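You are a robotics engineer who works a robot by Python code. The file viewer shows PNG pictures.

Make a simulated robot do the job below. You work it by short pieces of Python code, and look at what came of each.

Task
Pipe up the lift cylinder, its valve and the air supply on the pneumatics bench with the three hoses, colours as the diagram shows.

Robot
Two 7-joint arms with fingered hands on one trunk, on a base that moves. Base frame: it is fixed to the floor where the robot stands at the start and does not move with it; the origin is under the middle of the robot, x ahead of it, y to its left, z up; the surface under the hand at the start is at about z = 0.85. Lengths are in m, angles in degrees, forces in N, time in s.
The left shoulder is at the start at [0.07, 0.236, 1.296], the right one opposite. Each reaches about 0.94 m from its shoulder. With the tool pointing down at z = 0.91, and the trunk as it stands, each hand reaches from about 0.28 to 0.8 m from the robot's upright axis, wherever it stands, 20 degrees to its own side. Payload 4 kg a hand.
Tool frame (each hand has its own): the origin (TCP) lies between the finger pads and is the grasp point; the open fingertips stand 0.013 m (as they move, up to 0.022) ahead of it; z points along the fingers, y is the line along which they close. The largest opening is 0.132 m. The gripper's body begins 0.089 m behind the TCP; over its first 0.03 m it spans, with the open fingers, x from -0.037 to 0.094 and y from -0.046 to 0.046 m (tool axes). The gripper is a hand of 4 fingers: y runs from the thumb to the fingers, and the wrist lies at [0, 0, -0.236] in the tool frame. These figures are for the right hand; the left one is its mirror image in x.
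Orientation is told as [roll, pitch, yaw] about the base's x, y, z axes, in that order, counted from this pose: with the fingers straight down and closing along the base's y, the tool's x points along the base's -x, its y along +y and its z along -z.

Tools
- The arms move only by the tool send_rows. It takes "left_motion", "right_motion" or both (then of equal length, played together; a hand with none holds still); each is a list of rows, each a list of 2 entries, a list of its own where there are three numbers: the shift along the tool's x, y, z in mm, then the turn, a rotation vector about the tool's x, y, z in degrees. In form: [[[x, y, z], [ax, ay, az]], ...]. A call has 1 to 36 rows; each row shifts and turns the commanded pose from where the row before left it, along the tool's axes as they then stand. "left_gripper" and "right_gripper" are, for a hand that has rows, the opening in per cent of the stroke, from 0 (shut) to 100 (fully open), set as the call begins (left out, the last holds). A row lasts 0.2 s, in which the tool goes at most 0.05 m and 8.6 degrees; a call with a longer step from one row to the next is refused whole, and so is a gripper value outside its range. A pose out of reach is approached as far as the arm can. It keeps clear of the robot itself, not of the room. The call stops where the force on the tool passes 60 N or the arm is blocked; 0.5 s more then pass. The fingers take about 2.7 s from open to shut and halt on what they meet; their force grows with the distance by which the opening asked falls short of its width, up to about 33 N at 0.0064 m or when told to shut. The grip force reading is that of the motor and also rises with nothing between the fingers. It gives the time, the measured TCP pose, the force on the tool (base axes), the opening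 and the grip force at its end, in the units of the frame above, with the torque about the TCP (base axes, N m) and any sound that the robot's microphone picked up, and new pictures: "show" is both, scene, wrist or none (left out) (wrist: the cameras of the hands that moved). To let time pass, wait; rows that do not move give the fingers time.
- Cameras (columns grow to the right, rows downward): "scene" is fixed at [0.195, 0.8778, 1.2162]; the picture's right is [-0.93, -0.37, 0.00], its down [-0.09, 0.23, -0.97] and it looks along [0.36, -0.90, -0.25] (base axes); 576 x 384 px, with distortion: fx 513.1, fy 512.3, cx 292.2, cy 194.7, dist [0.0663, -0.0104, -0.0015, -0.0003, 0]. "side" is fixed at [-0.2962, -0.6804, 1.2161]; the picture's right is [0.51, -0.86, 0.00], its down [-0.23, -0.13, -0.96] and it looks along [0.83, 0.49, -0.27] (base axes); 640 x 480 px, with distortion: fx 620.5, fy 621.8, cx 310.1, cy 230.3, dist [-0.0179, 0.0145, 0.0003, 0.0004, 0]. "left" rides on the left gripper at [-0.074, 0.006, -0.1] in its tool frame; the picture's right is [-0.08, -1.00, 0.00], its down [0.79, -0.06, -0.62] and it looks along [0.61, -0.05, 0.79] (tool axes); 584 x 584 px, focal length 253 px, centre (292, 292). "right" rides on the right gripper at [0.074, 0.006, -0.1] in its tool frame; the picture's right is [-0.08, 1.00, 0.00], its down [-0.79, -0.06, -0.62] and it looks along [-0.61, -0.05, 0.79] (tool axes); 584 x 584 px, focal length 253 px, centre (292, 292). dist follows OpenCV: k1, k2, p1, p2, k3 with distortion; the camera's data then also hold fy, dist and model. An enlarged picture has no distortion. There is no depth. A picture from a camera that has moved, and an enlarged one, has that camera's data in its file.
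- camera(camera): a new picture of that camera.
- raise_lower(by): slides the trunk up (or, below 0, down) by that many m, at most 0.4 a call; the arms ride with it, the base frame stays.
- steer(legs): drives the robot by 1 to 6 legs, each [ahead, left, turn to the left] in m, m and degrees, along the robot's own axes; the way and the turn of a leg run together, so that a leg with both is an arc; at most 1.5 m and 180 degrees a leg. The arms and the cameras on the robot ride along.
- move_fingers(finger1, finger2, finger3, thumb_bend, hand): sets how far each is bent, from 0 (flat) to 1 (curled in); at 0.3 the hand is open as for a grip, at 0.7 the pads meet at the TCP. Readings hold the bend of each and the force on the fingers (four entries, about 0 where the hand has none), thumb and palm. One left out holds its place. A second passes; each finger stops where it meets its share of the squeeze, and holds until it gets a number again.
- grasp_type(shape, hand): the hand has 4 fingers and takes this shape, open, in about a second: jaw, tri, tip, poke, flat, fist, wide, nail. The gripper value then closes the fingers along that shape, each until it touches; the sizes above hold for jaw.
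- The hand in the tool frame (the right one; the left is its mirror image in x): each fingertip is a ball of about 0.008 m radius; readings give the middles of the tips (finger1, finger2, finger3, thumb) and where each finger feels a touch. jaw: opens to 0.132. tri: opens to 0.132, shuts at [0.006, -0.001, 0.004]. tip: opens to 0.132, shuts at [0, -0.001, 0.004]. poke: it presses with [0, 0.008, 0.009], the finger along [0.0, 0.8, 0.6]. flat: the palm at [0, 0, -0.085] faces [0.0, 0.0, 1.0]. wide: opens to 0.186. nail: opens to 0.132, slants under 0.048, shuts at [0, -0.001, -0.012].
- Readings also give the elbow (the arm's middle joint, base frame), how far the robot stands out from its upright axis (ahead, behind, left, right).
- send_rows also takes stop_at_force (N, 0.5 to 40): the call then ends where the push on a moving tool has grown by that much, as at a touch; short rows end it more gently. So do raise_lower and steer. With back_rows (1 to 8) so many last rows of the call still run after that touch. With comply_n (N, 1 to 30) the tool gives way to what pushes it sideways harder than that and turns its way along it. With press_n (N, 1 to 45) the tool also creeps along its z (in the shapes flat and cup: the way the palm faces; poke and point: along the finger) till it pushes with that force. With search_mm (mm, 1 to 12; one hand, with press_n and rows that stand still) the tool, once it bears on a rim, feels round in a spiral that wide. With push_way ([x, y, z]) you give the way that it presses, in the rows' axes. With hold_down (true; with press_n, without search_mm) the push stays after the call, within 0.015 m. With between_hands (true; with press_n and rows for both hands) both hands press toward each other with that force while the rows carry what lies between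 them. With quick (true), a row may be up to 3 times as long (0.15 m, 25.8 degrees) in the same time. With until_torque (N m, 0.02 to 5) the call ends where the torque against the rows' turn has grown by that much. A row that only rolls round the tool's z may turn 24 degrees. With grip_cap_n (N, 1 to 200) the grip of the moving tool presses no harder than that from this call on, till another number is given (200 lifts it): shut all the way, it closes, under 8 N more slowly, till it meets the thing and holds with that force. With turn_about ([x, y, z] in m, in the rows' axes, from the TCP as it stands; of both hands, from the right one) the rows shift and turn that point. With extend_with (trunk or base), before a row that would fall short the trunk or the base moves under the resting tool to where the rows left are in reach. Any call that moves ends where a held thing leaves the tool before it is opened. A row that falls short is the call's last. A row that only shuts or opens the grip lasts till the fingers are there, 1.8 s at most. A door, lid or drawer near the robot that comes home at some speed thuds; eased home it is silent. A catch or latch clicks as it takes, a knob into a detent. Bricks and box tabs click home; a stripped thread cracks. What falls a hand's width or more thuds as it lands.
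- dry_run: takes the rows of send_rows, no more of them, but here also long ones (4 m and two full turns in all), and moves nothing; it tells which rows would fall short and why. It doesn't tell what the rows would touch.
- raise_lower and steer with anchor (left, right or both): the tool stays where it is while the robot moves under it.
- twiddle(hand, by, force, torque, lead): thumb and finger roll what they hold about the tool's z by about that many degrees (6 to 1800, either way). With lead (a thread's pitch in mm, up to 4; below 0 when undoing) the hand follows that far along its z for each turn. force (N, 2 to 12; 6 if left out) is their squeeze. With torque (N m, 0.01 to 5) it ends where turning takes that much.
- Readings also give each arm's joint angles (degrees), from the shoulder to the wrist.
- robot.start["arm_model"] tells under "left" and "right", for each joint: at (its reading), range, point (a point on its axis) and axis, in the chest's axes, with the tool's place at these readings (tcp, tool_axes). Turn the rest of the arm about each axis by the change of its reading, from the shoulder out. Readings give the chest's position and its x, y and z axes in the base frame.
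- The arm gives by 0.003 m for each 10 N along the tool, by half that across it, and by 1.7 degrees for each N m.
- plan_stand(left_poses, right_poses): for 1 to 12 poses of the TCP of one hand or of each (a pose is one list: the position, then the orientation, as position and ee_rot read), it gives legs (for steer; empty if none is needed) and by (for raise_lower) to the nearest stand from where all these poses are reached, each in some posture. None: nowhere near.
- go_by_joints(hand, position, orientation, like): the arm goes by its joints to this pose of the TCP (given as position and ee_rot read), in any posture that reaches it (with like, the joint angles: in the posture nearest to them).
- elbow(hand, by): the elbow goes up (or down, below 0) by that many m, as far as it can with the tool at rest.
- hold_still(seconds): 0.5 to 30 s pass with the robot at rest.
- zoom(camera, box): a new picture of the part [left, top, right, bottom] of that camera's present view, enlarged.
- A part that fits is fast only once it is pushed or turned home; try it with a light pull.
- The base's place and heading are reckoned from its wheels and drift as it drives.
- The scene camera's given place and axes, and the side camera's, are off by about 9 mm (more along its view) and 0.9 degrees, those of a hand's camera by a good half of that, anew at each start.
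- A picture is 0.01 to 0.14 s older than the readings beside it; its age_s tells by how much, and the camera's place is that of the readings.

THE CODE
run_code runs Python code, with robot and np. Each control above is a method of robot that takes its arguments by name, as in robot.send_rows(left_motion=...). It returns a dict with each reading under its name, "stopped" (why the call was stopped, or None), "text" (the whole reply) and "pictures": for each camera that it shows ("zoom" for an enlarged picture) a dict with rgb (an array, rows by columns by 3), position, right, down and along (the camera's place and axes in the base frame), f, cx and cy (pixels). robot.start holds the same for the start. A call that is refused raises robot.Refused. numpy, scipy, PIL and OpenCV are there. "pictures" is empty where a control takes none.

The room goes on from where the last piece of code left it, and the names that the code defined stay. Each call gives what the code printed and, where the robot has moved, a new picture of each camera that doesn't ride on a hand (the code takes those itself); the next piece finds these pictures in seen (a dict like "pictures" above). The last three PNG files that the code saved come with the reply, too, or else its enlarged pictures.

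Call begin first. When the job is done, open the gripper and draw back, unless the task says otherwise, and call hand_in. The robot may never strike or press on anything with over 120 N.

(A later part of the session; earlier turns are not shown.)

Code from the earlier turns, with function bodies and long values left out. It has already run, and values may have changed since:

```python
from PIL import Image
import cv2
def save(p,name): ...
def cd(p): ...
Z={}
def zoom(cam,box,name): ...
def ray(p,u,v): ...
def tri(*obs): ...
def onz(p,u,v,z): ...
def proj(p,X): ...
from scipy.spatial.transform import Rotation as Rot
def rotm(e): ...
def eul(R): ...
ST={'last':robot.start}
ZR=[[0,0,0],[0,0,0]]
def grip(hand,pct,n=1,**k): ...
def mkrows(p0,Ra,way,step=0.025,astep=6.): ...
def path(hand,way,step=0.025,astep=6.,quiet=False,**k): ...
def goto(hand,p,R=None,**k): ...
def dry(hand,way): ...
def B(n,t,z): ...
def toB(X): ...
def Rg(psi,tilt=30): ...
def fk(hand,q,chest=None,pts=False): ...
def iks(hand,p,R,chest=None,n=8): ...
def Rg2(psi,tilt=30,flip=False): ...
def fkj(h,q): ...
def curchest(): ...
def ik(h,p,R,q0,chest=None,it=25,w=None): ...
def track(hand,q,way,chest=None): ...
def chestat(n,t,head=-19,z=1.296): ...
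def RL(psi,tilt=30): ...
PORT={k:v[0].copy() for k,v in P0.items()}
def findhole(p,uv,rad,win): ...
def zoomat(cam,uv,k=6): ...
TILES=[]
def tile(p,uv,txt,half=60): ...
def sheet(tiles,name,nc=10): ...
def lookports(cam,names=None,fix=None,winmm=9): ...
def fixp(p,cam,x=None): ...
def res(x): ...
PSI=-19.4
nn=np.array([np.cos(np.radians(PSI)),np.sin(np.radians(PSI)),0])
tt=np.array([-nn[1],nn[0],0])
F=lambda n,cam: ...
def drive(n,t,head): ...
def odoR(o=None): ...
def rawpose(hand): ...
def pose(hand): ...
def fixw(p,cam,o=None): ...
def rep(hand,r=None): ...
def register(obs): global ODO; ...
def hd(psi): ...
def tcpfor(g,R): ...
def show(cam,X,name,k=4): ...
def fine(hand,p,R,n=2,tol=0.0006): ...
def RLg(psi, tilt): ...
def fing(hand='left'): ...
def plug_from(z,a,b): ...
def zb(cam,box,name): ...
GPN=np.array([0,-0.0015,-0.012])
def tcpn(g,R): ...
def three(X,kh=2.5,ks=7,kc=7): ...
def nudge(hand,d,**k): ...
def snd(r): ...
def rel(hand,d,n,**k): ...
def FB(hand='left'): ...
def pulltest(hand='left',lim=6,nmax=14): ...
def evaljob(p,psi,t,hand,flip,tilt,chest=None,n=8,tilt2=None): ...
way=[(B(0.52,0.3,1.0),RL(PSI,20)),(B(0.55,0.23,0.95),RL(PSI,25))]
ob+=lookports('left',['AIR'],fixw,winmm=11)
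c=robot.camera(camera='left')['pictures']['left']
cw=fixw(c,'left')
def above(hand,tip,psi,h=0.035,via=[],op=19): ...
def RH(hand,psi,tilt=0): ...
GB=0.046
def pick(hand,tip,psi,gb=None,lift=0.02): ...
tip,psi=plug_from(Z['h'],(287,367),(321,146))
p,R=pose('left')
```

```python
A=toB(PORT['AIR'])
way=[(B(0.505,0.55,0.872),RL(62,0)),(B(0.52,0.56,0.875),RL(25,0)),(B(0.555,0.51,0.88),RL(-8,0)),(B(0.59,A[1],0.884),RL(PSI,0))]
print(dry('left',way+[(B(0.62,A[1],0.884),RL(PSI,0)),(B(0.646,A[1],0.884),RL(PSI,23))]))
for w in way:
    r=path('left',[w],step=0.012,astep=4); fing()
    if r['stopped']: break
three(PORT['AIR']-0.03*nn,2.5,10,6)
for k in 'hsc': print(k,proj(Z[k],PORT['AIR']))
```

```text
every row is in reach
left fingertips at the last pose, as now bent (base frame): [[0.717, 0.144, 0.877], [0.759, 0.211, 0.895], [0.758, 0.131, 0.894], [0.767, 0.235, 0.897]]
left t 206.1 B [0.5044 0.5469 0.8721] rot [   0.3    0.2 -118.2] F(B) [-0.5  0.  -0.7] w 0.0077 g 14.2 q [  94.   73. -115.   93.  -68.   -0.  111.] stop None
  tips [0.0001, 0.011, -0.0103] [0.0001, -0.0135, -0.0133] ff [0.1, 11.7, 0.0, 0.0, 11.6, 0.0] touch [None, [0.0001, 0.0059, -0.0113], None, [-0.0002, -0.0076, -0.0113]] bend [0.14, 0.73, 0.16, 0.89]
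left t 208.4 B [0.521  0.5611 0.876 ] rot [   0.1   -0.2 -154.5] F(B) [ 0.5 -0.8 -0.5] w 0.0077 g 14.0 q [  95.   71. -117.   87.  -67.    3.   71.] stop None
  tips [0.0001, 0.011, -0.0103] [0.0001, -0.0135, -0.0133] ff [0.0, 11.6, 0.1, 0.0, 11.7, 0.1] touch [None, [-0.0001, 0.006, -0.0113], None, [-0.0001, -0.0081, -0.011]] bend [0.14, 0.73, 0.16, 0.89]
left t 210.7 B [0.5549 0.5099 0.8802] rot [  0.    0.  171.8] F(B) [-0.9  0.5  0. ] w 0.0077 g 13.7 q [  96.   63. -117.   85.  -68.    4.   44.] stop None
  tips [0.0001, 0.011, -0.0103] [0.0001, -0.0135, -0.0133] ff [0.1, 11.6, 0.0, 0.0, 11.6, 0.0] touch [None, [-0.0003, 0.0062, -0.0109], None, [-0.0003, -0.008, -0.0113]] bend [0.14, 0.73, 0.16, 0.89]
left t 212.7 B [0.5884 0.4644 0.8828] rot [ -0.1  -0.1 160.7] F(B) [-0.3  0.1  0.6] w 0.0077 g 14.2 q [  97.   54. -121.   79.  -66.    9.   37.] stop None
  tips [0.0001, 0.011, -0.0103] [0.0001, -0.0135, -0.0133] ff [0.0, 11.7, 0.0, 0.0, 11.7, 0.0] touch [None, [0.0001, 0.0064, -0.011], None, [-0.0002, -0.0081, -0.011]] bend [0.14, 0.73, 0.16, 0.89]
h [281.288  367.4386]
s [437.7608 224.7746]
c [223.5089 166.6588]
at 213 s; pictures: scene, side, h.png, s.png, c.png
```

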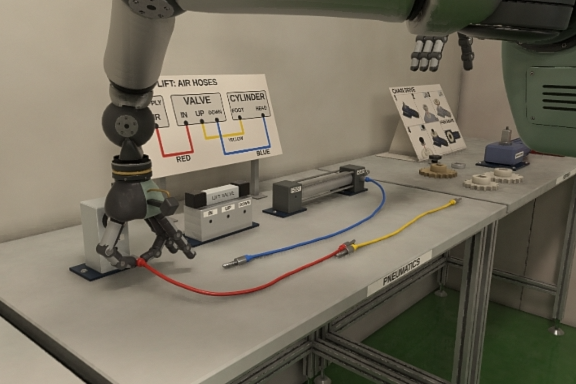

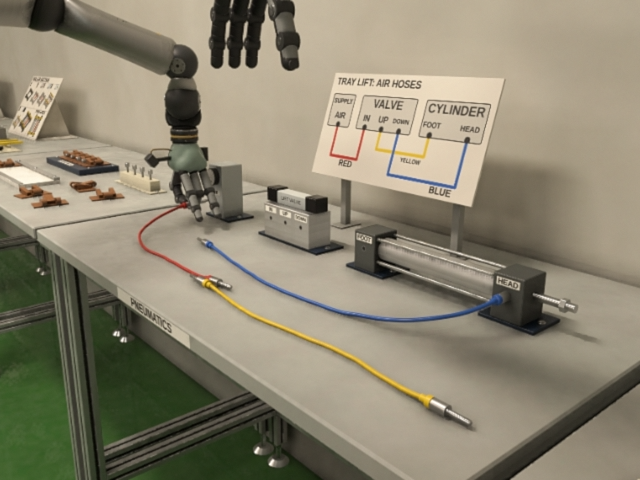

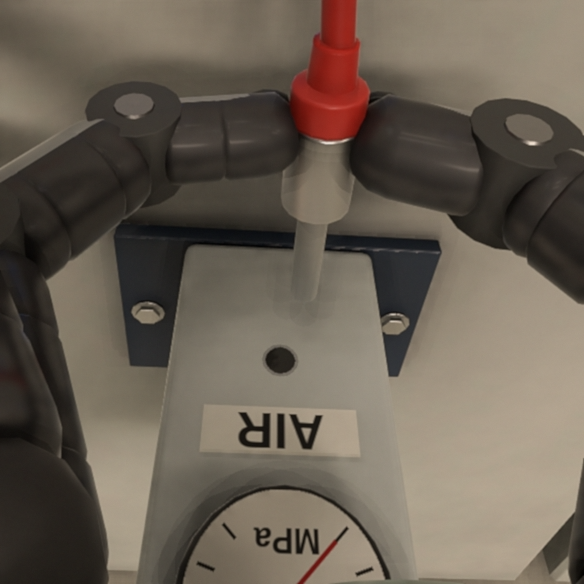

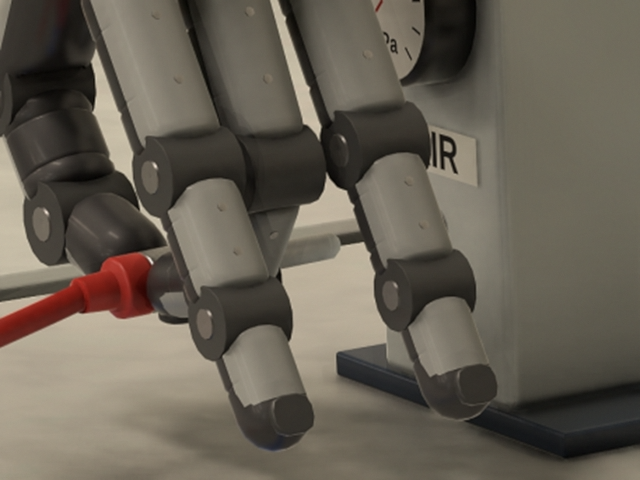

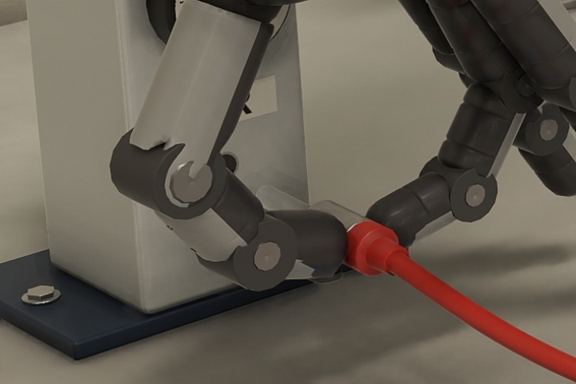

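```python
Xt,e=tri((Z['s'],329,247),(Z['c'],267,196)); print(toB(Xt),e,toB(PORT['AIR']))
Xt3,e=tri((Z['s'],329,247),(Z['c'],267,196),(Z['h'],304,292)); print(toB(Xt3),e)
Xb,e=tri((Z['s'],80,296),(Z['c'],401,262)); print(toB(Xb),e)
d=toB(Xt-Xb); print('yaw',np.degrees(np.arctan2(d[1],d[0])),'pitch',np.degrees(np.arctan2(d[2],d[0])))
p,R=pose('left'); print('tip in tool',R.T@(Xt-p), toB(p))
d=toB(PORT['AIR']-Xt)-[0.008,0,0]; print(d)
r=rel('left',d,5)
three(PORT['AIR']-0.01*nn+[0,0,0.02],3,8,5)
for k in 'hsc': print(k,proj(Z[k],PORT['AIR']),proj(Z[k],PORT['AIR']-0.008*nn))
```

```text
[0.6332 0.4661 0.894 ] [0.0001, 0.0001] [0.6602 0.4637 0.8954]
[0.6329 0.4664 0.8939] [0.0003, 0.0004, 0.0006]
[0.5692 0.4649 0.8921] [0.0007, 0.0007]
yaw 1.1039538292056397 pitch 1.7180678267329432
tip in tool [ 0.0448 -0.0018 -0.0113] [0.5884 0.4644 0.8828]
[ 0.0191 -0.0025  0.0014]
left t 214.0 B [0.609  0.4627 0.8845] rot [ -0.1  -0.2 160.8] F(B) [ 0.1 -0.4  0.1] w 0.0077 g 13.8 q [  96.   50. -121.   74.  -66.   11.   35.] stop None
h [282.0777 228.5366] [286.1191 202.5371]
s [350.3132 307.5307] [326.1179 311.6304]
c [267.8002 240.8663] [280.3404 246.4592]
at 214 s; pictures: scene, side, h.png, s.png, c.png
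```

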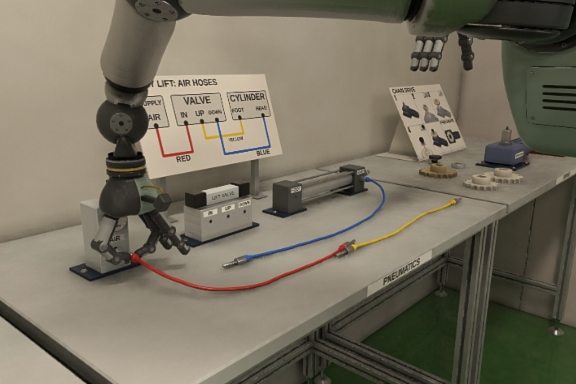

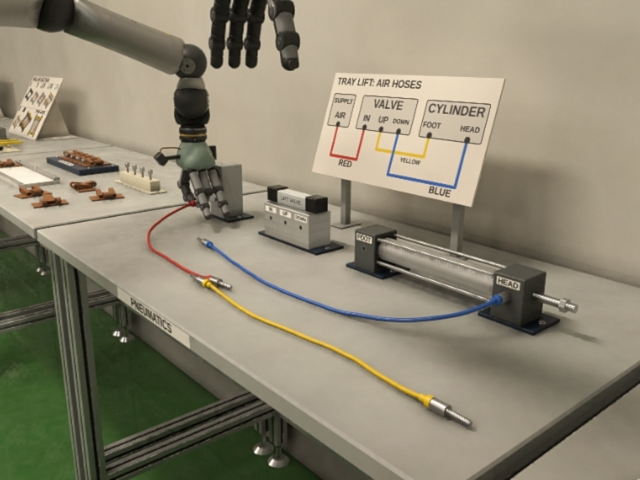

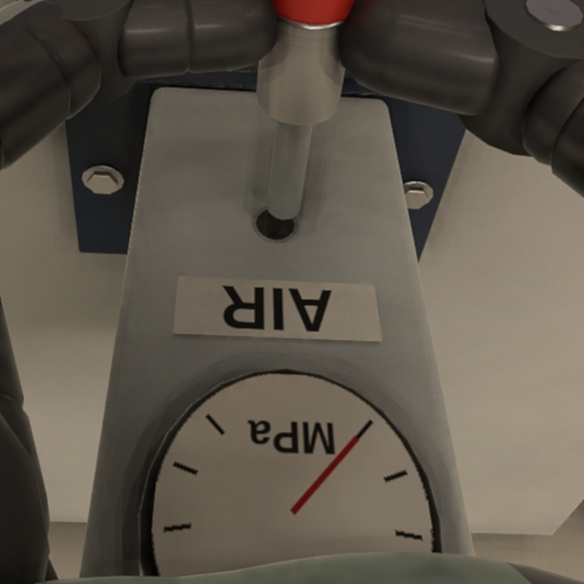

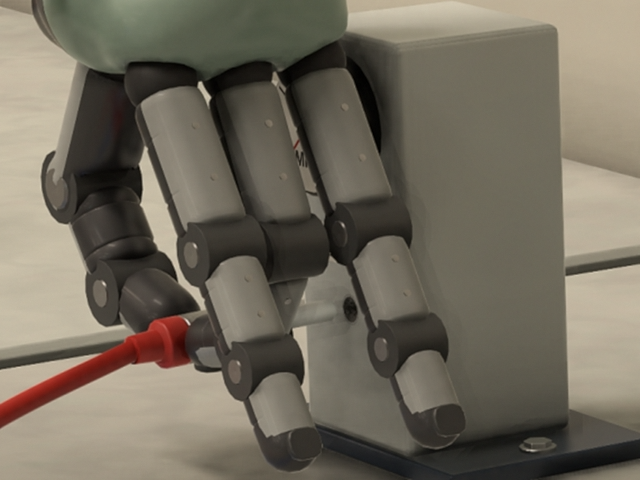

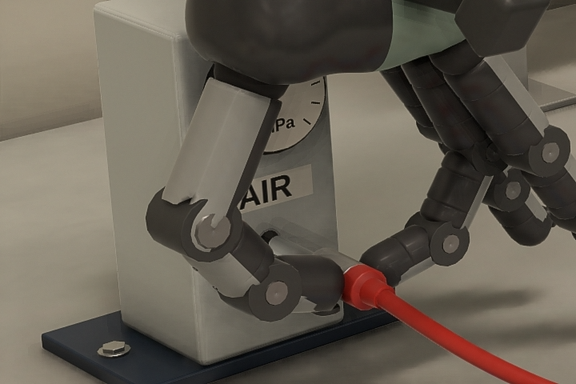

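```python
def swing(hand,pt_tool,deg,d,n,**k):
    # pitch the hand back by deg (fingers more forward) about a tool point, while that point shifts by d (bench axes)
    p,R=pose(hand); c=p+R@np.array(pt_tool); way=[]
    for i in range(1,n+1):
        Ri=Rot.from_rotvec(-np.radians(deg)*i/n*tt).as_matrix()@R
        way.append((c+B(*d)*i/n-Ri@np.array(pt_tool),Ri))
    r=path(hand,way,step=0.05,astep=8,**k); snd(r); return r
TIPT=[0.0448,-0.0018,-0.0113]
r=swing('left',TIPT,8,[0,-0.0007,0],4)
z=show('left',PORT['AIR']-0.01*nn,'h0',4)
r=rel('left',[0.0105,0,0],7,stop_at_force=3.5); fing()
three(PORT['AIR']-0.01*nn+[0,0,0.02],3,8,5)
```

```text
left t 215.2 B [0.6105 0.4611 0.8775] rot [ -0.2   8.  160.8] F(B) [-0.1  0.6 -0.6] w 0.0077 g 13.8 q [  96.   56. -120.   84.  -60.    1.   38.] stop None
left t 217.0 B [0.6219 0.4612 0.8775] rot [ -0.1   8.  160.7] F(B) [ 0.  -0.7  0. ] w 0.0076 g 13.8 q [  96.   55. -119.   81.  -59.    2.   38.] stop None
  tips [0.0001, 0.011, -0.0103] [0.0001, -0.0135, -0.0133] ff [0.0, 11.8, 0.0, 0.1, 11.5, 0.0] touch [None, [0.0003, 0.0055, -0.0107], None, [-0.0004, -0.0073, -0.0106]] bend [0.14, 0.73, 0.16, 0.89]
at 217 s; pictures: scene, side, h.png, s.png, c.png
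```

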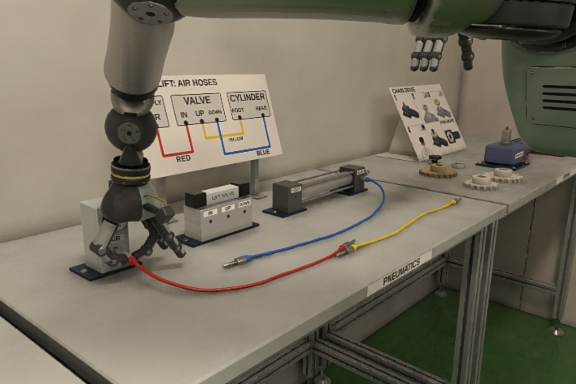

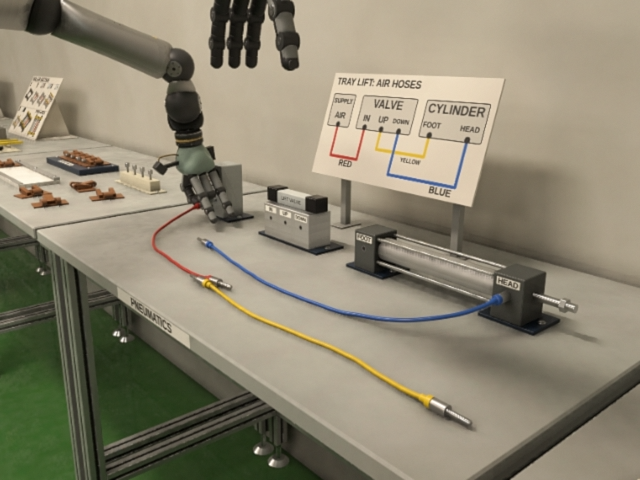

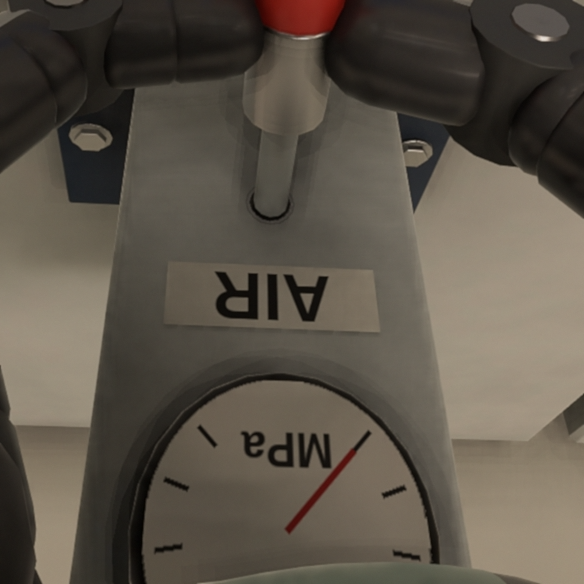

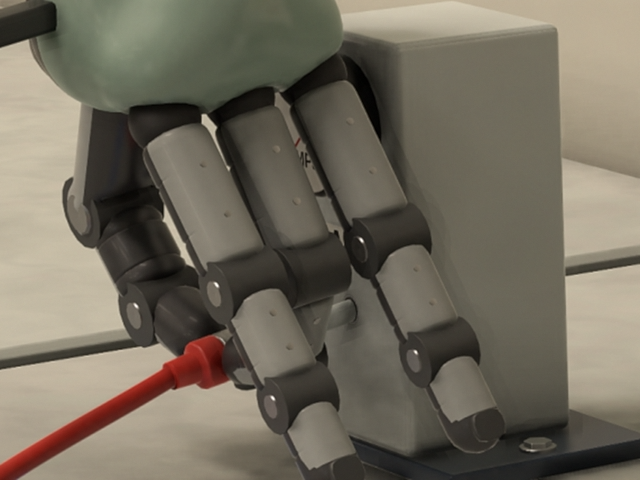

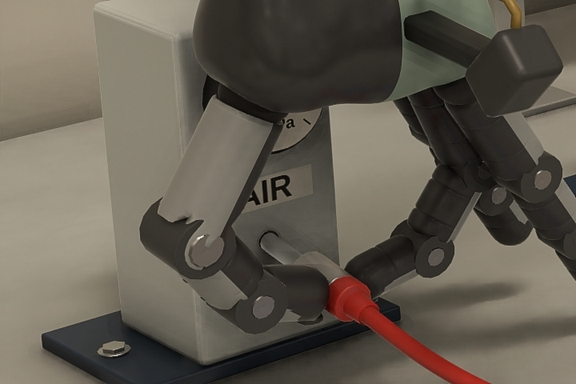

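```python
PIN=[0,-0.0015,-0.011]
r=grip('left',0,2,grip_cap_n=8)
r=swing('left',PIN,3,[0.001,0,0.0068],6,stop_at_force=5); fing()
if not r['stopped']: r=swing('left',PIN,6,[0.003,0,0.0003],6,stop_at_force=5); fing()
if not r['stopped']: r=swing('left',PIN,7,[0.003,0,0.0],6,stop_at_force=5); fing()
p,R=pose('left'); print(toB(p+R@PIN))
three(PORT['AIR']-0.01*nn+[0,0,0.02],3,8,5)
```

```text
left t 219.6 B [0.6226 0.4606 0.8847] rot [  0.1  11.  160.9] F(B) [-0.2 -0.4 -0.8] w 0.0074 g 8.1 q [  96.   58. -119.   84.  -58.   -1.   38.] stop None
  tips [0.0006, 0.0108, -0.0101] [0.0001, -0.0135, -0.0133] ff [0.0, 7.2, 0.1, 0.0, 6.7, 0.1] touch [None, [0.0, 0.0057, -0.0101], None, [0.0008, -0.0071, -0.0117]] bend [0.14, 0.73, 0.15, 0.89]
left t 221.3 B [0.6262 0.4598 0.8834] rot [  0.2  17.3 160.9] F(B) [-0.4 -0.7 -0.7] w 0.0074 g 7.9 q [  96.   61. -118.   90.  -53.   -8.   39.] stop None
  tips [0.0, 0.011, -0.0108] [0.0003, -0.0153, -0.0134] ff [0.1, 7.0, 0.0, 0.0, 6.6, 0.0] touch [None, [0.0002, 0.006, -0.0104], None, [-0.0008, -0.0084, -0.0117]] bend [0.14, 0.73, 0.15, 0.89]
STOPPED stopped in row 6 (left hand): the force on the tool changed by as much as was asked; the commanded pose now lies on the row's line, as far along as the tool got
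left t 223.3 B [0.6283 0.4607 0.8861] rot [  0.   23.5 160.6] F(B) [-1.6  1.   0. ] w 0.0075 g 7.7 q [  95.   65. -118.   95.  -47.  -15.   38.] stop stopped in row 6 (left hand): the force on the tool changed by as much as was asked; the commanded pose now lies on the row's line, as far along as the tool got
  tips [0.0, 0.011, -0.0108] [0.0003, -0.0153, -0.0134] ff [0.0, 7.7, 0.0, 0.0, 7.5, 0.0] touch [None, [0.0024, 0.0053, -0.0068], None, [0.0008, -0.0085, -0.0072]] bend [0.14, 0.73, 0.15, 0.89]
[0.6239 0.4622 0.8962]
at 223 s; pictures: scene, side, h.png, s.png, c.png
```

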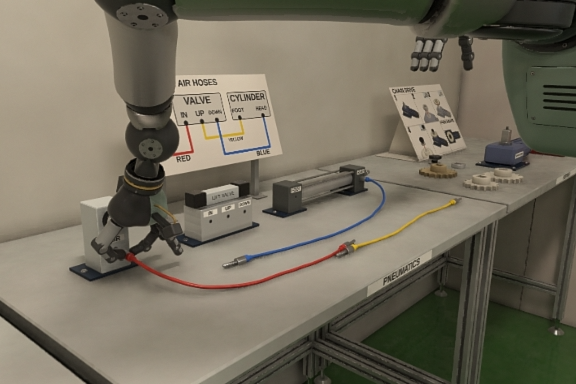

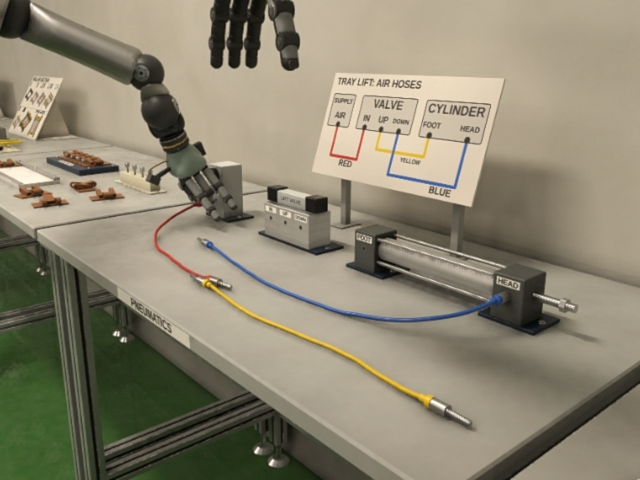

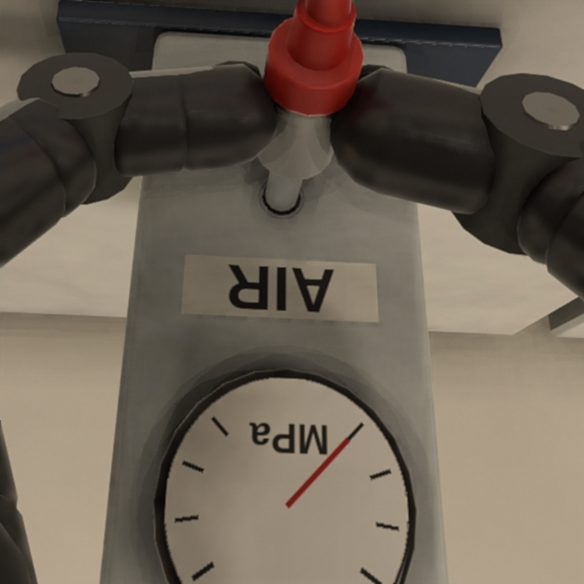

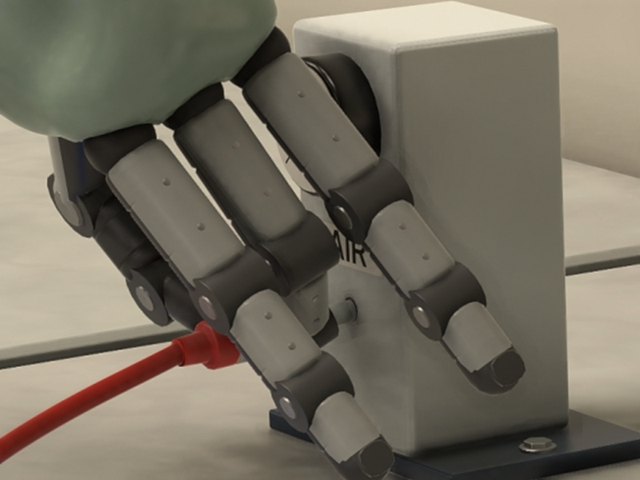

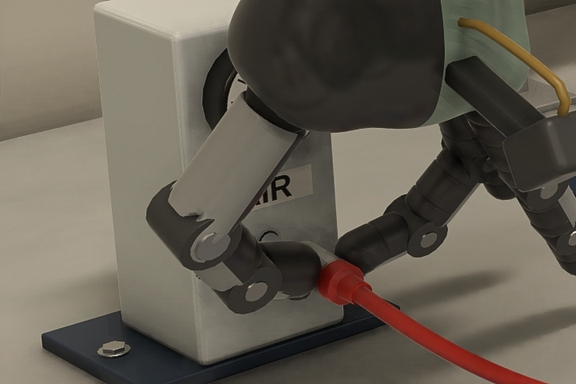

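```python
Xb,e=tri((Z['s'],181,352),(Z['c'],368,299)); print(toB(Xb),e,toB(PORT['AIR']))
def axisview(port,cams=('side','scene'),k=10,hand=None):
    ims=[]
    for cam in cams:
        kk=k if cam in('side','scene') else 4
        c=robot.camera(camera=cam)['pictures'][cam]
        z=fixw(zoomat(cam,proj(fixw(c,cam),PORT[port]-0.025*nn),kk),cam); Z[{'side':'s','scene':'c'}.get(cam,'h')]=z
        im=np.asarray(z['rgb']).copy()
        for s_ in np.arange(0,0.071,0.01):
            u=proj(z,PORT[port]-s_*nn); cv2.circle(im,(int(round(u[0])),int(round(u[1]))),2,(0,255,0),-1)
        n={'side':'s','scene':'c'}.get(cam,'h'); Image.fromarray(im).save(n+'.png')
axisview('AIR')
```

```text
[0.6034 0.4616 0.8902] [0.0015, 0.0015] [0.6602 0.4637 0.8954]
at 223 s; pictures: s.png, c.png
```

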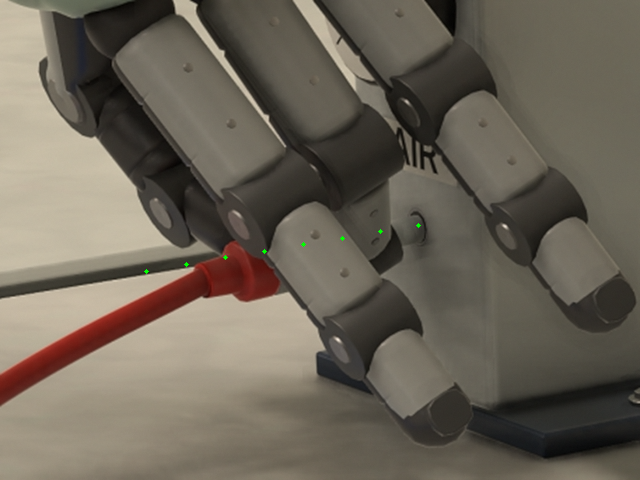

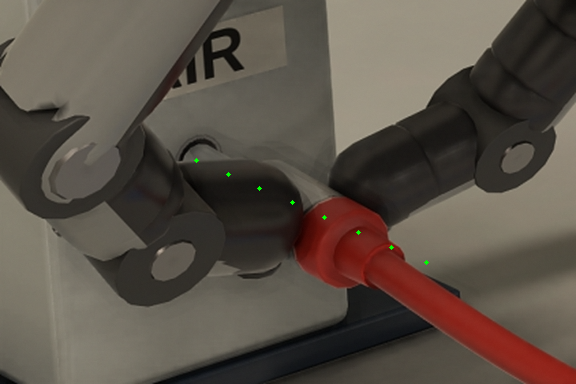

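```python
r=rel('left',[0,0,0.003],3,stop_at_force=4); fing()
r=grip('left',0,3,grip_cap_n=14); rep('left'); fing()
for i in range(3):
    r=rel('left',[0.0025,0,0],2,stop_at_force=8); fing()
    if r['stopped'] or -FB()[0]>9: break
axisview('AIR',('left','side','scene'))
```

```text
left t 224.2 B [0.6281 0.4606 0.8876] rot [  0.   22.8 160.6] F(B) [-0.7 -1.8 -0.8] w 0.0075 g 7.7 q [  95.   65. -118.   95.  -48.  -14.   38.] stop None
  tips [0.0, 0.011, -0.0108] [0.0005, -0.0149, -0.0124] ff [0.1, 7.5, 0.1, 0.0, 6.7, 0.0] touch [None, [0.003, 0.0055, -0.0048], None, [0.0003, -0.0075, -0.0082]] bend [0.14, 0.73, 0.15, 0.57]
left t 224.9 B [0.6282 0.4605 0.8879] rot [  0.1  22.8 160.6] F(B) [-1.1 -1.1 -1.1] w 0.0067 g 14.1 q [  95.   65. -118.   95.  -48.  -14.   38.] stop None
  tips [0.0, 0.011, -0.0108] [0.0005, -0.0149, -0.0124] ff [0.0, 11.9, 0.0, 0.0, 11.5, 0.0] touch [None, [0.0032, 0.0054, -0.0045], None, [0.0022, -0.0083, -0.006]] bend [0.14, 0.73, 0.15, 0.57]
left t 225.5 B [0.6286 0.4607 0.8877] rot [  0.   22.8 160.6] F(B) [-4.3 -0.5  0.5] w 0.0061 g 13.9 q [  95.   64. -118.   94.  -48.  -14.   38.] stop None
  tips [0.0, 0.011, -0.0108] [0.0002, -0.0134, -0.0118] ff [0.0, 12.3, 0.0, 0.1, 11.8, 0.0] touch [None, [0.0043, 0.0063, -0.0049], None, [0.0022, -0.0078, -0.006]] bend [0.14, 0.73, 0.15, 0.57]
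left t 226.2 B [0.631  0.4606 0.8879] rot [  0.   22.7 160.5] F(B) [-7.6 -0.7  1.7] w 0.0062 g 14.2 q [  95.   64. -118.   94.  -48.  -14.   38.] stop None
  tips [0.0, 0.011, -0.0108] [0.0002, -0.0134, -0.0118] ff [0.0, 13.4, 0.1, 0.0, 12.8, 0.1] touch [None, [0.0039, 0.0056, -0.004], None, [0.0028, -0.0075, -0.0051]] bend [0.14, 0.73, 0.15, 0.57]
left t 226.8 B [0.6328 0.4604 0.8886] rot [ -0.   22.5 160.5] F(B) [-8.5 -0.6  0.9] w 0.0061 g 14.9 q [  95.   64. -118.   93.  -48.  -14.   37.] stop None
  tips [0.0, 0.011, -0.0108] [0.0002, -0.0134, -0.0118] ff [0.0, 13.7, 0.0, 0.0, 12.5, 0.1] touch [None, [0.0043, 0.0067, -0.0049], None, [0.002, -0.0079, -0.0059]] bend [0.14, 0.73, 0.15, 0.88]
at 227 s; pictures: scene, side, h.png, s.png, c.png
```

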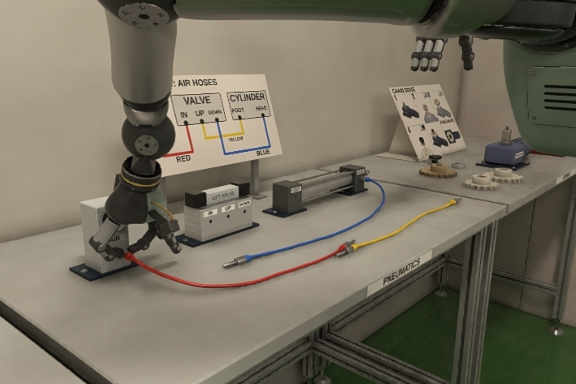

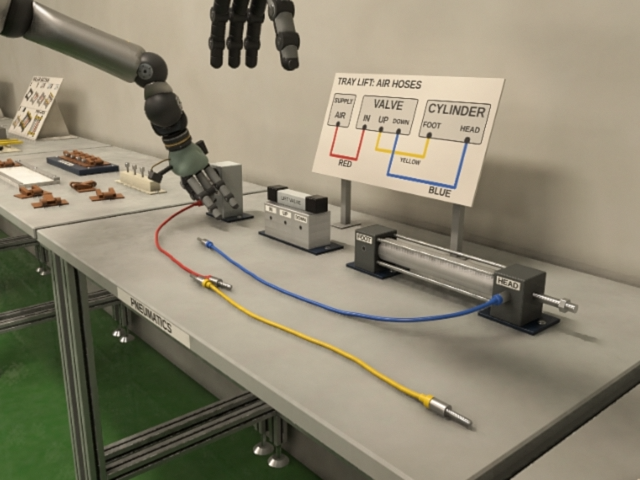

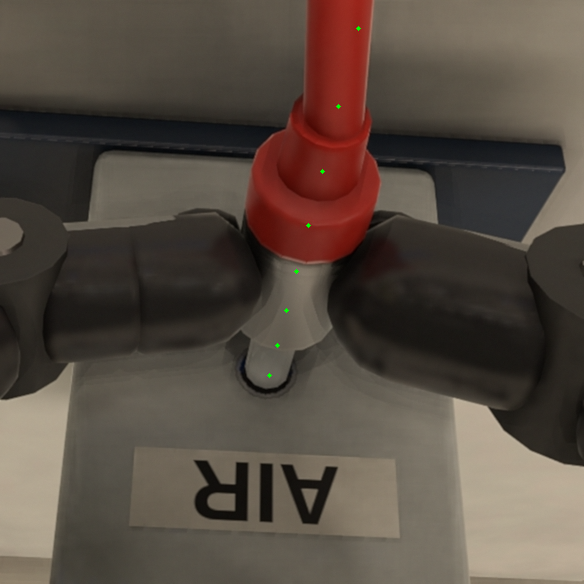

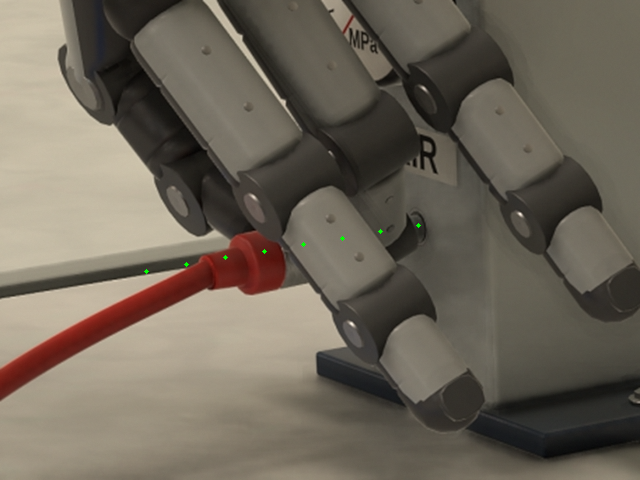

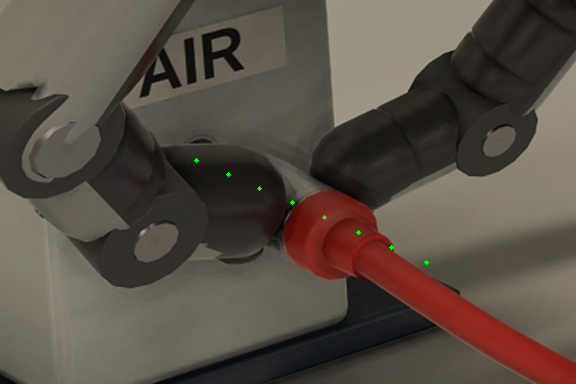

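```python
r=rel('left',[-0.002,0,0],2)
r=grip('left',15,2); r=grip('left',15,2); rep('left'); fing()
r=rel('left',[-0.001,0.0005,-0.0055],3,stop_at_force=4); fing()
axisview('AIR',('left','side','scene'))
p,R=pose('left'); print(toB(p+R@PIN))
```

```text
left t 227.4 B [0.6329 0.4604 0.8888] rot [  0.   22.6 160.5] F(B) [-6.2 -2.1  0.1] w 0.0061 g 14.4 q [  95.   64. -118.   94.  -48.  -14.   38.] stop None
left t 230.4 B [0.6324 0.4602 0.8887] rot [  0.   22.6 160.5] F(B) [-0.2 -0.6 -0.2] w 0.0198 g 0.1 q [  95.   64. -118.   94.  -48.  -14.   38.] stop None
  tips [0.0002, 0.0183, -0.0102] [0.0002, -0.0192, -0.0118] ff [0.0, 0.1, 0.1, 0.0, 0.0, 0.0] touch None bend [0.0, 0.69, 0.02, 0.54]
left t 231.4 B [0.6352 0.4619 0.8808] rot [ -0.4  22.8 160.4] F(B) [-0.3 -0.2 -0.6] w 0.0198 g 0.1 q [  94.   64. -118.   93.  -48.  -14.   37.] stop None
  tips [0.0002, 0.0183, -0.0102] [0.0002, -0.0192, -0.0118] ff [0.1, 0.0, 0.0, 0.1, 0.1, 0.1] touch None bend [0.0, 0.69, 0.01, 0.54]
[0.631  0.4633 0.891 ]
at 231 s; pictures: scene, side, h.png, s.png, c.png
```

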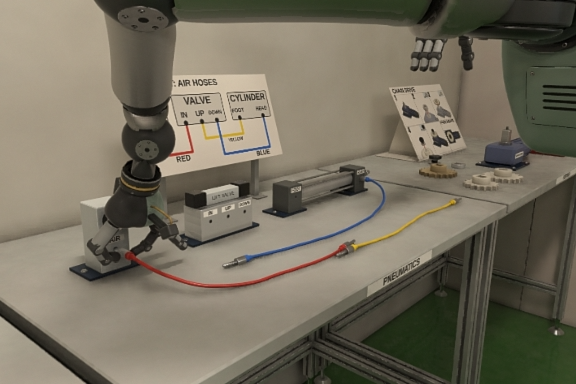

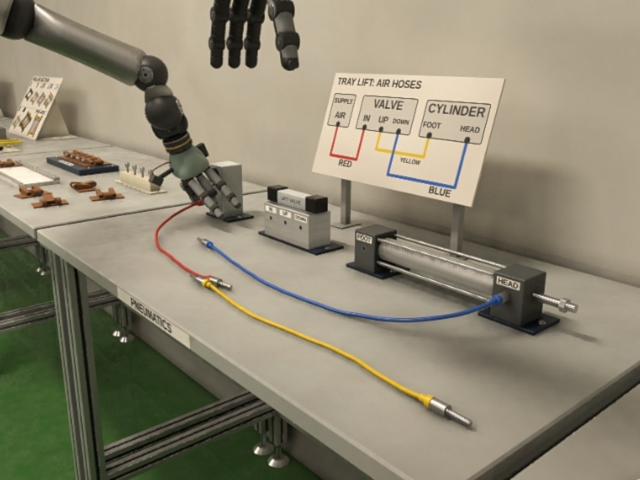

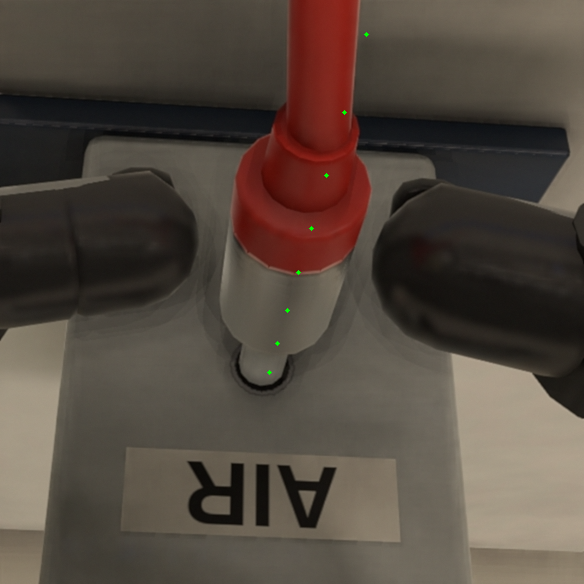

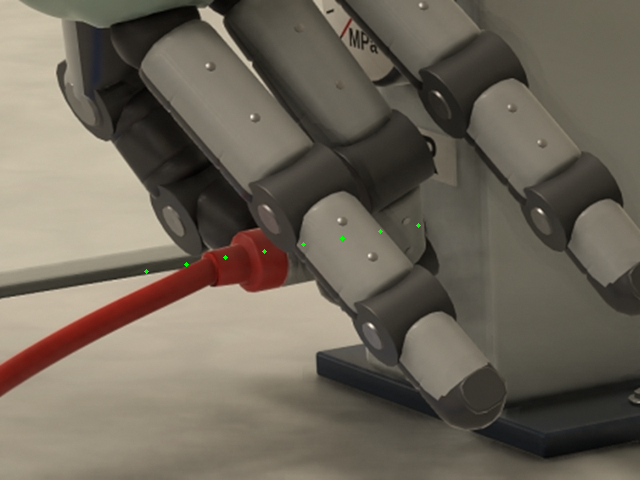

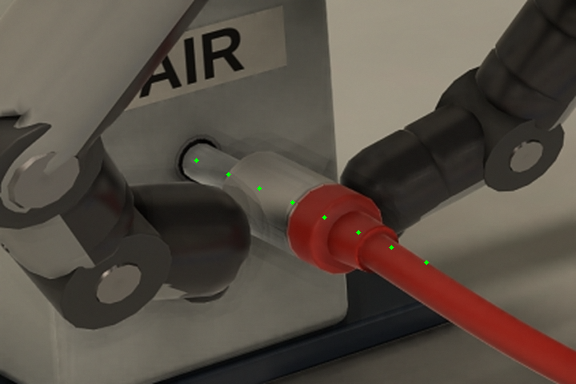

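```python
def setpinch(hand,target,pt=None,n=3,tol=0.0012):
    pt=np.array(PIN if pt is None else pt)
    for i in range(n):
        p,R=pose(hand); d=np.array(target)-toB(p+R@pt)
        if np.linalg.norm(d)<tol: break
        r=rel(hand,d,max(1,int(np.linalg.norm(d)/0.003)+1),stop_at_force=4)
        if r['stopped']: break
    p,R=pose(hand); print('pinch',toB(p+R@pt))
def pushhome(hand,fmax=21,nmax=20,nlim=None):
    snapped=False
    for i in range(nmax):
        r=rel(hand,[0.002,0,0],2,stop_at_force=12); fing(hand)
        if 'snap' in r['text'] or 'click' in r['text']: snapped=True
        f=-FB(hand)[0]; ff=r[hand+'_finger forces']
        if r['stopped'] or f>fmax or (snapped and f>16) or max(ff[0],ff[2],ff[5])>3: break
    print('snapped',snapped); return snapped
setpinch('left',[0.6255,0.463,0.894])
r=grip('left',0,4,grip_cap_n=8); rep('left'); fing()
r=grip('left',0,4,grip_cap_n=24); rep('left'); fing()
pushhome('left',nmax=7)
axisview('AIR',('left','side','scene'))
```

```text
left t 232.4 B [0.6292 0.4604 0.886 ] rot [ -0.4  22.8 160.4] F(B) [0.1 0.1 0. ] w 0.0198 g 0.0 q [  94.   64. -118.   95.  -48.  -15.   38.] stop None
left t 233.1 B [0.629  0.4632 0.8829] rot [ -0.4  22.8 160.4] F(B) [ 0.3 -0.1  0.8] w 0.0198 g 0.0 q [  94.   65. -118.   94.  -48.  -15.   37.] stop None
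left t 233.8 B [0.6294 0.4606 0.8852] rot [ -0.4  22.8 160.3] F(B) [-0.5 -0.6 -0.3] w 0.0198 g 0.0 q [  94.   64. -118.   94.  -48.  -15.   37.] stop None
pinch [0.6252 0.462  0.8954]
left t 235.7 B [0.6293 0.4607 0.8852] rot [ -0.4  22.8 160.4] F(B) [ 0.1 -0.5  0.5] w 0.0088 g 8.4 q [  94.   64. -118.   94.  -48.  -15.   37.] stop None
  tips [0.0004, 0.0117, -0.0117] [0.0003, -0.0151, -0.0132] ff [0.1, 6.6, 0.0, 0.0, 6.2, 0.0] touch [None, [0.0007, 0.0057, -0.0099], None, [-0.0008, -0.0078, -0.0127]] bend [0.16, 0.73, 0.18, 0.89]
left t 236.7 B [0.6295 0.4606 0.8851] rot [ -0.4  22.8 160.4] F(B) [ 1.4 -0.5  0.1] w 0.0083 g 24.2 q [  94.   64. -118.   94.  -48.  -15.   37.] stop None
  tips [0.0006, 0.0108, -0.012] [0.0, -0.0138, -0.0137] ff [0.1, 19.9, 0.1, 0.0, 19.4, 0.0] touch [None, [-0.0005, 0.0063, -0.0103], None, [-0.0003, -0.0068, -0.0116]] bend [0.18, 0.74, 0.24, 0.9]
left t 237.4 B [0.6298 0.4606 0.8855] rot [ -0.4  22.7 160.3] F(B) [-2.7 -0.5 -0.2] w 0.0083 g 23.6 q [  94.   64. -118.   94.  -48.  -15.   37.] stop None
  tips [0.0006, 0.0108, -0.012] [0.0, -0.0138, -0.0137] ff [0.0, 20.7, 0.0, 0.0, 20.1, 0.1] touch [None, [-0.0002, 0.0068, -0.0116], None, [0.0002, -0.0071, -0.0119]] bend [0.18, 0.74, 0.24, 0.9]
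left t 237.9 B [0.6302 0.4611 0.8839] rot [ -0.4  22.7 160.3] F(B) [-4.8 -1.3  0.5] w 0.0084 g 24.1 q [  94.   64. -118.   94.  -48.  -14.   37.] stop None
  tips [0.0006, 0.0108, -0.012] [0.0, -0.0138, -0.0137] ff [0.0, 20.9, 0.0, 0.0, 20.1, 0.1] touch [None, [0.0, 0.006, -0.0105], None, [0.0007, -0.0079, -0.012]] bend [0.18, 0.74, 0.24, 0.91]
left t 238.6 B [0.6322 0.461  0.8831] rot [ -0.4  22.8 160.3] F(B) [-7.9  1.   1.2] w 0.0083 g 23.9 q [  94.   64. -118.   93.  -48.  -14.   37.] stop None
  tips [0.0006, 0.0108, -0.012] [-0.0005, -0.0125, -0.014] ff [0.0, 21.6, 0.0, 0.1, 22.1, 0.0] touch [None, [0.0003, 0.0064, -0.0115], None, [-0.0002, -0.007, -0.0124]] bend [0.18, 0.74, 0.24, 0.91]
left t 239.5 B [0.6361 0.4599 0.8824] rot [ -0.4  22.8 160.2] F(B) [-6.8  1.   0.7] w 0.0084 g 24.0 q [  94.   64. -117.   93.  -48.  -14.   37.] stop None
  tips [0.0006, 0.0108, -0.012] [-0.0005, -0.0125, -0.014] ff [0.1, 21.9, 0.0, 0.1, 22.8, 0.0] touch [None, [0.0003, 0.0062, -0.0102], None, [-0.0002, -0.0073, -0.0114]] bend [0.18, 0.74, 0.24, 0.91]
left t 240.1 B [0.6361 0.4613 0.8844] rot [ -0.4  22.8 160.2] F(B) [-6.1  0.3  0.6] w 0.0083 g 23.6 q [  94.   63. -117.   92.  -48.  -14.   37.] stop None
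  tips [0.0006, 0.0108, -0.012] [-0.0005, -0.0125, -0.014] ff [0.1, 22.3, 0.0, 0.0, 21.9, 0.0] touch [None, [-0.0006, 0.0059, -0.0107], None, [0.0001, -0.0073, -0.0125]] bend [0.18, 0.74, 0.24, 0.91]
left t 240.7 B [0.6364 0.4613 0.8843] rot [ -0.3  22.7 160.5] F(B) [-7.7 -0.8  1.2] w 0.0084 g 24.1 q [  93.   63. -117.   92.  -48.  -14.   37.] stop None
  tips [0.0006, 0.0108, -0.012] [-0.0005, -0.0125, -0.014] ff [0.0, 22.6, 0.1, 0.0, 22.3, 0.0] touch [None, [-0.0005, 0.0055, -0.0114], None, [-0.0007, -0.0076, -0.0124]] bend [0.18, 0.74, 0.24, 0.91]
left t 241.3 B [0.6373 0.4617 0.8835] rot [ -0.3  22.7 160.4] F(B) [-11.9  -0.4   3. ] w 0.0087 g 23.6 q [  93.   63. -117.   92.  -48.  -14.   37.] stop None
  tips [0.0006, 0.0108, -0.012] [-0.0005, -0.0125, -0.014] ff [0.0, 23.5, 0.0, 0.0, 24.0, 0.0] touch [None, [0.0002, 0.006, -0.0108], None, [-0.0002, -0.0067, -0.0124]] bend [0.18, 0.74, 0.25, 0.91]
snapped False
at 241 s; pictures: scene, side, h.png, s.png, c.png
```

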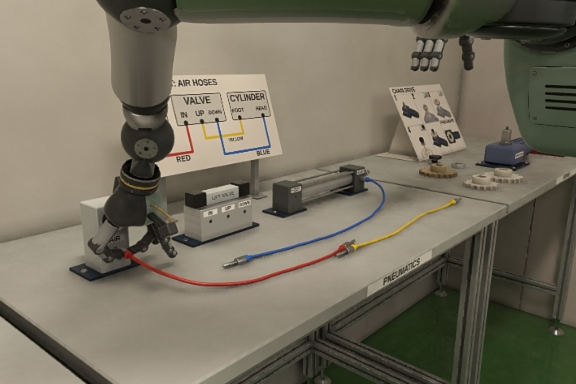

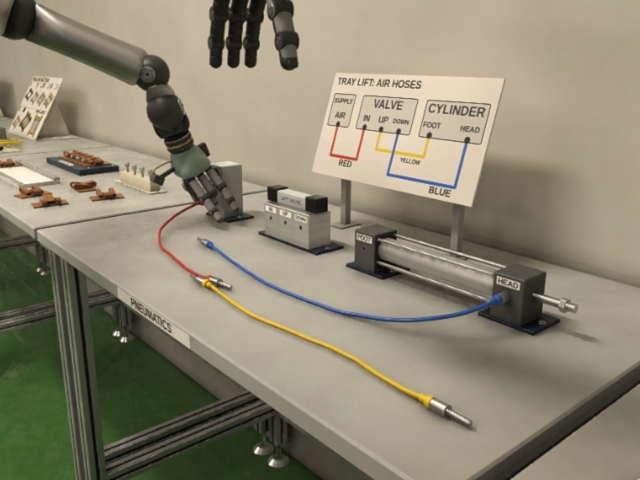

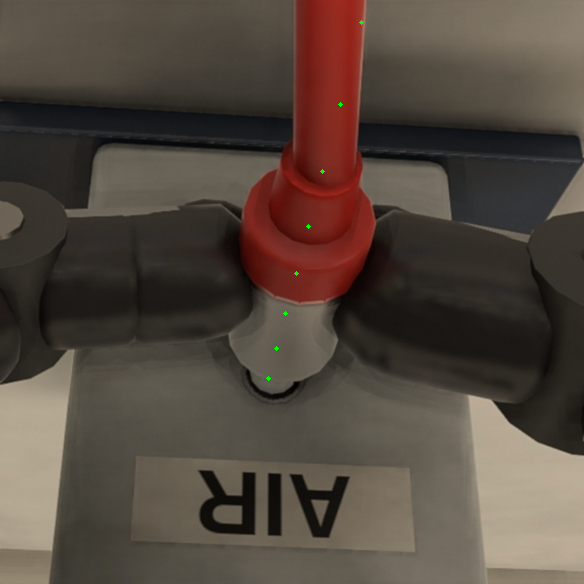

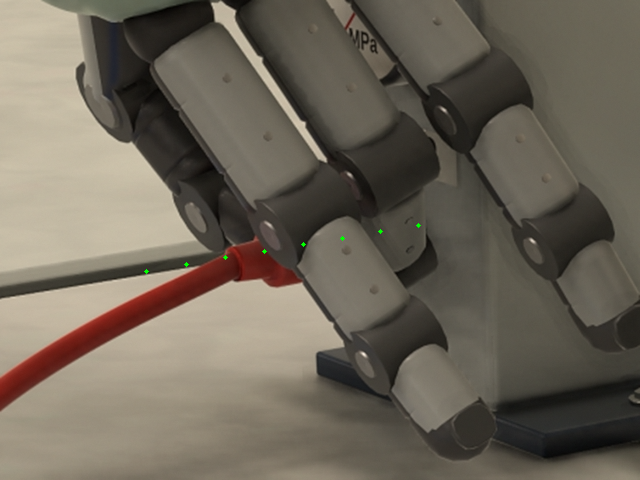

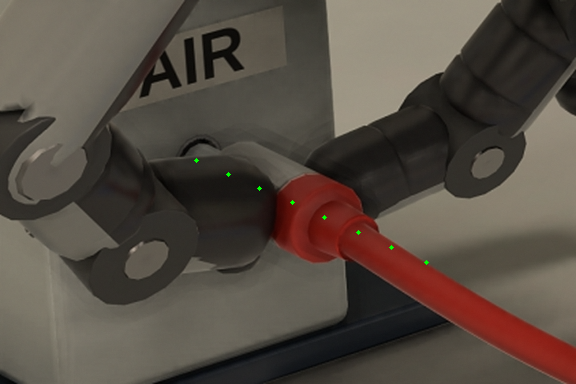

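```python
r=rel('left',[0,0,0.001],1)
sn=pushhome('left',nmax=10)
axisview('AIR',('left','side','scene'))
```

```text
left t 241.7 B [0.6374 0.4617 0.8837] rot [ -0.3  22.7 160.4] F(B) [-11.7   0.3   2. ] w 0.0086 g 24.0 q [  93.   63. -117.   92.  -48.  -14.   37.] stop None
left t 242.5 B [0.6385 0.4612 0.8846] rot [ -0.3  22.7 160.4] F(B) [-12.1   1.    3.8] w 0.0086 g 24.3 q [  93.   63. -117.   92.  -48.  -13.   37.] stop None
  tips [0.0006, 0.0108, -0.012] [-0.0005, -0.0125, -0.014] ff [0.0, 23.6, 0.0, 0.0, 24.8, 0.0] touch [None, [0.0004, 0.0061, -0.0107], None, [-0.0001, -0.007, -0.012]] bend [0.18, 0.74, 0.26, 0.91]
left t 243.3 B [0.6398 0.4601 0.8831] rot [ -0.5  22.5 160.2] F(B) [-16.9  -0.4   4.4] w 0.009 g 24.0 q [  93.   63. -117.   91.  -48.  -13.   37.] stop None
  tips [0.0006, 0.0108, -0.012] [-0.0005, -0.0125, -0.014] ff [0.1, 25.0, 0.0, 0.0, 25.0, 0.1] touch [None, [-0.0003, 0.0056, -0.0115], None, [0.0, -0.0071, -0.0129]] bend [0.18, 0.74, 0.26, 0.91]
left t 244.0 B [0.6409 0.4624 0.8837] rot [ -0.4  22.5 160.2] F(B) [-18.3  -0.8   2.6] w 0.0091 g 23.9 q [  93.   62. -117.   91.  -48.  -13.   36.] stop None
  tips [0.0006, 0.0108, -0.012] [-0.0005, -0.0125, -0.014] ff [0.1, 25.2, 0.1, 0.0, 24.9, 0.0] touch [None, [0.0003, 0.0061, -0.0101], None, [-0.0001, -0.0066, -0.0119]] bend [0.18, 0.74, 0.26, 0.91]
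left t 244.7 B [0.6461 0.4607 0.8836] rot [ -0.4  22.6 160.2] F(B) [-13.5  -1.1   1.4] w 0.0091 g 24.2 q [  93.   62. -117.   90.  -48.  -13.   36.] stop None
  tips [0.0006, 0.0108, -0.012] [-0.0005, -0.0125, -0.014] ff [0.0, 24.4, 0.1, 0.1, 24.4, 0.0] touch [None, [-0.0002, 0.0062, -0.0111], None, [0.0004, -0.0065, -0.0121]] bend [0.18, 0.74, 0.26, 0.91]
left t 245.5 B [0.6477 0.4606 0.8841] rot [ -0.4  22.6 160.2] F(B) [-12.7  -0.    1. ] w 0.009 g 23.8 q [  93.   62. -117.   90.  -48.  -12.   36.] stop None
  tips [0.0006, 0.0108, -0.012] [-0.0005, -0.0125, -0.014] ff [0.1, 24.4, 0.1, 0.0, 24.2, 0.0] touch [None, [0.0005, 0.0063, -0.0105], None, [0.0003, -0.0073, -0.0117]] bend [0.18, 0.74, 0.26, 0.91]
left t 246.0 B [0.6485 0.4611 0.883 ] rot [ -0.4  22.6 160.2] F(B) [-13.8  -0.5   2.4] w 0.009 g 23.5 q [  93.   62. -117.   89.  -48.  -12.   36.] stop None
  tips [0.0006, 0.0108, -0.012] [-0.0005, -0.0125, -0.014] ff [0.1, 24.6, 0.0, 0.0, 24.2, 0.0] touch [None, [0.0007, 0.0048, -0.011], None, [0.0002, -0.007, -0.0126]] bend [0.18, 0.74, 0.26, 0.91]
left t 246.7 B [0.6507 0.461  0.8833] rot [ -0.4  22.6 160.2] F(B) [-15.9  -1.9   3.2] w 0.0091 g 24.0 q [  93.   61. -117.   88.  -48.  -12.   36.] stop None
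  >> heard: snap
  tips [0.0006, 0.0108, -0.012] [-0.0005, -0.0125, -0.014] ff [0.0, 24.9, 0.0, 0.1, 23.8, 0.0] touch [None, [-0.001, 0.0059, -0.011], None, [-0.0002, -0.007, -0.012]] bend [0.18, 0.74, 0.26, 0.91]
left t 247.5 B [0.6508 0.461  0.8833] rot [ -0.4  22.5 160.2] F(B) [-18.1  -0.2   1. ] w 0.0092 g 24.3 q [  93.   61. -117.   88.  -48.  -12.   36.] stop None
  tips [0.0006, 0.0108, -0.012] [-0.0005, -0.0125, -0.014] ff [0.1, 24.9, 0.0, 0.0, 24.6, 0.0] touch [None, [0.0001, 0.0054, -0.0108], None, [0.0007, -0.0071, -0.0119]] bend [0.18, 0.74, 0.26, 0.91]
snapped True
at 248 s; pictures: scene, side, h.png, s.png, c.png
```

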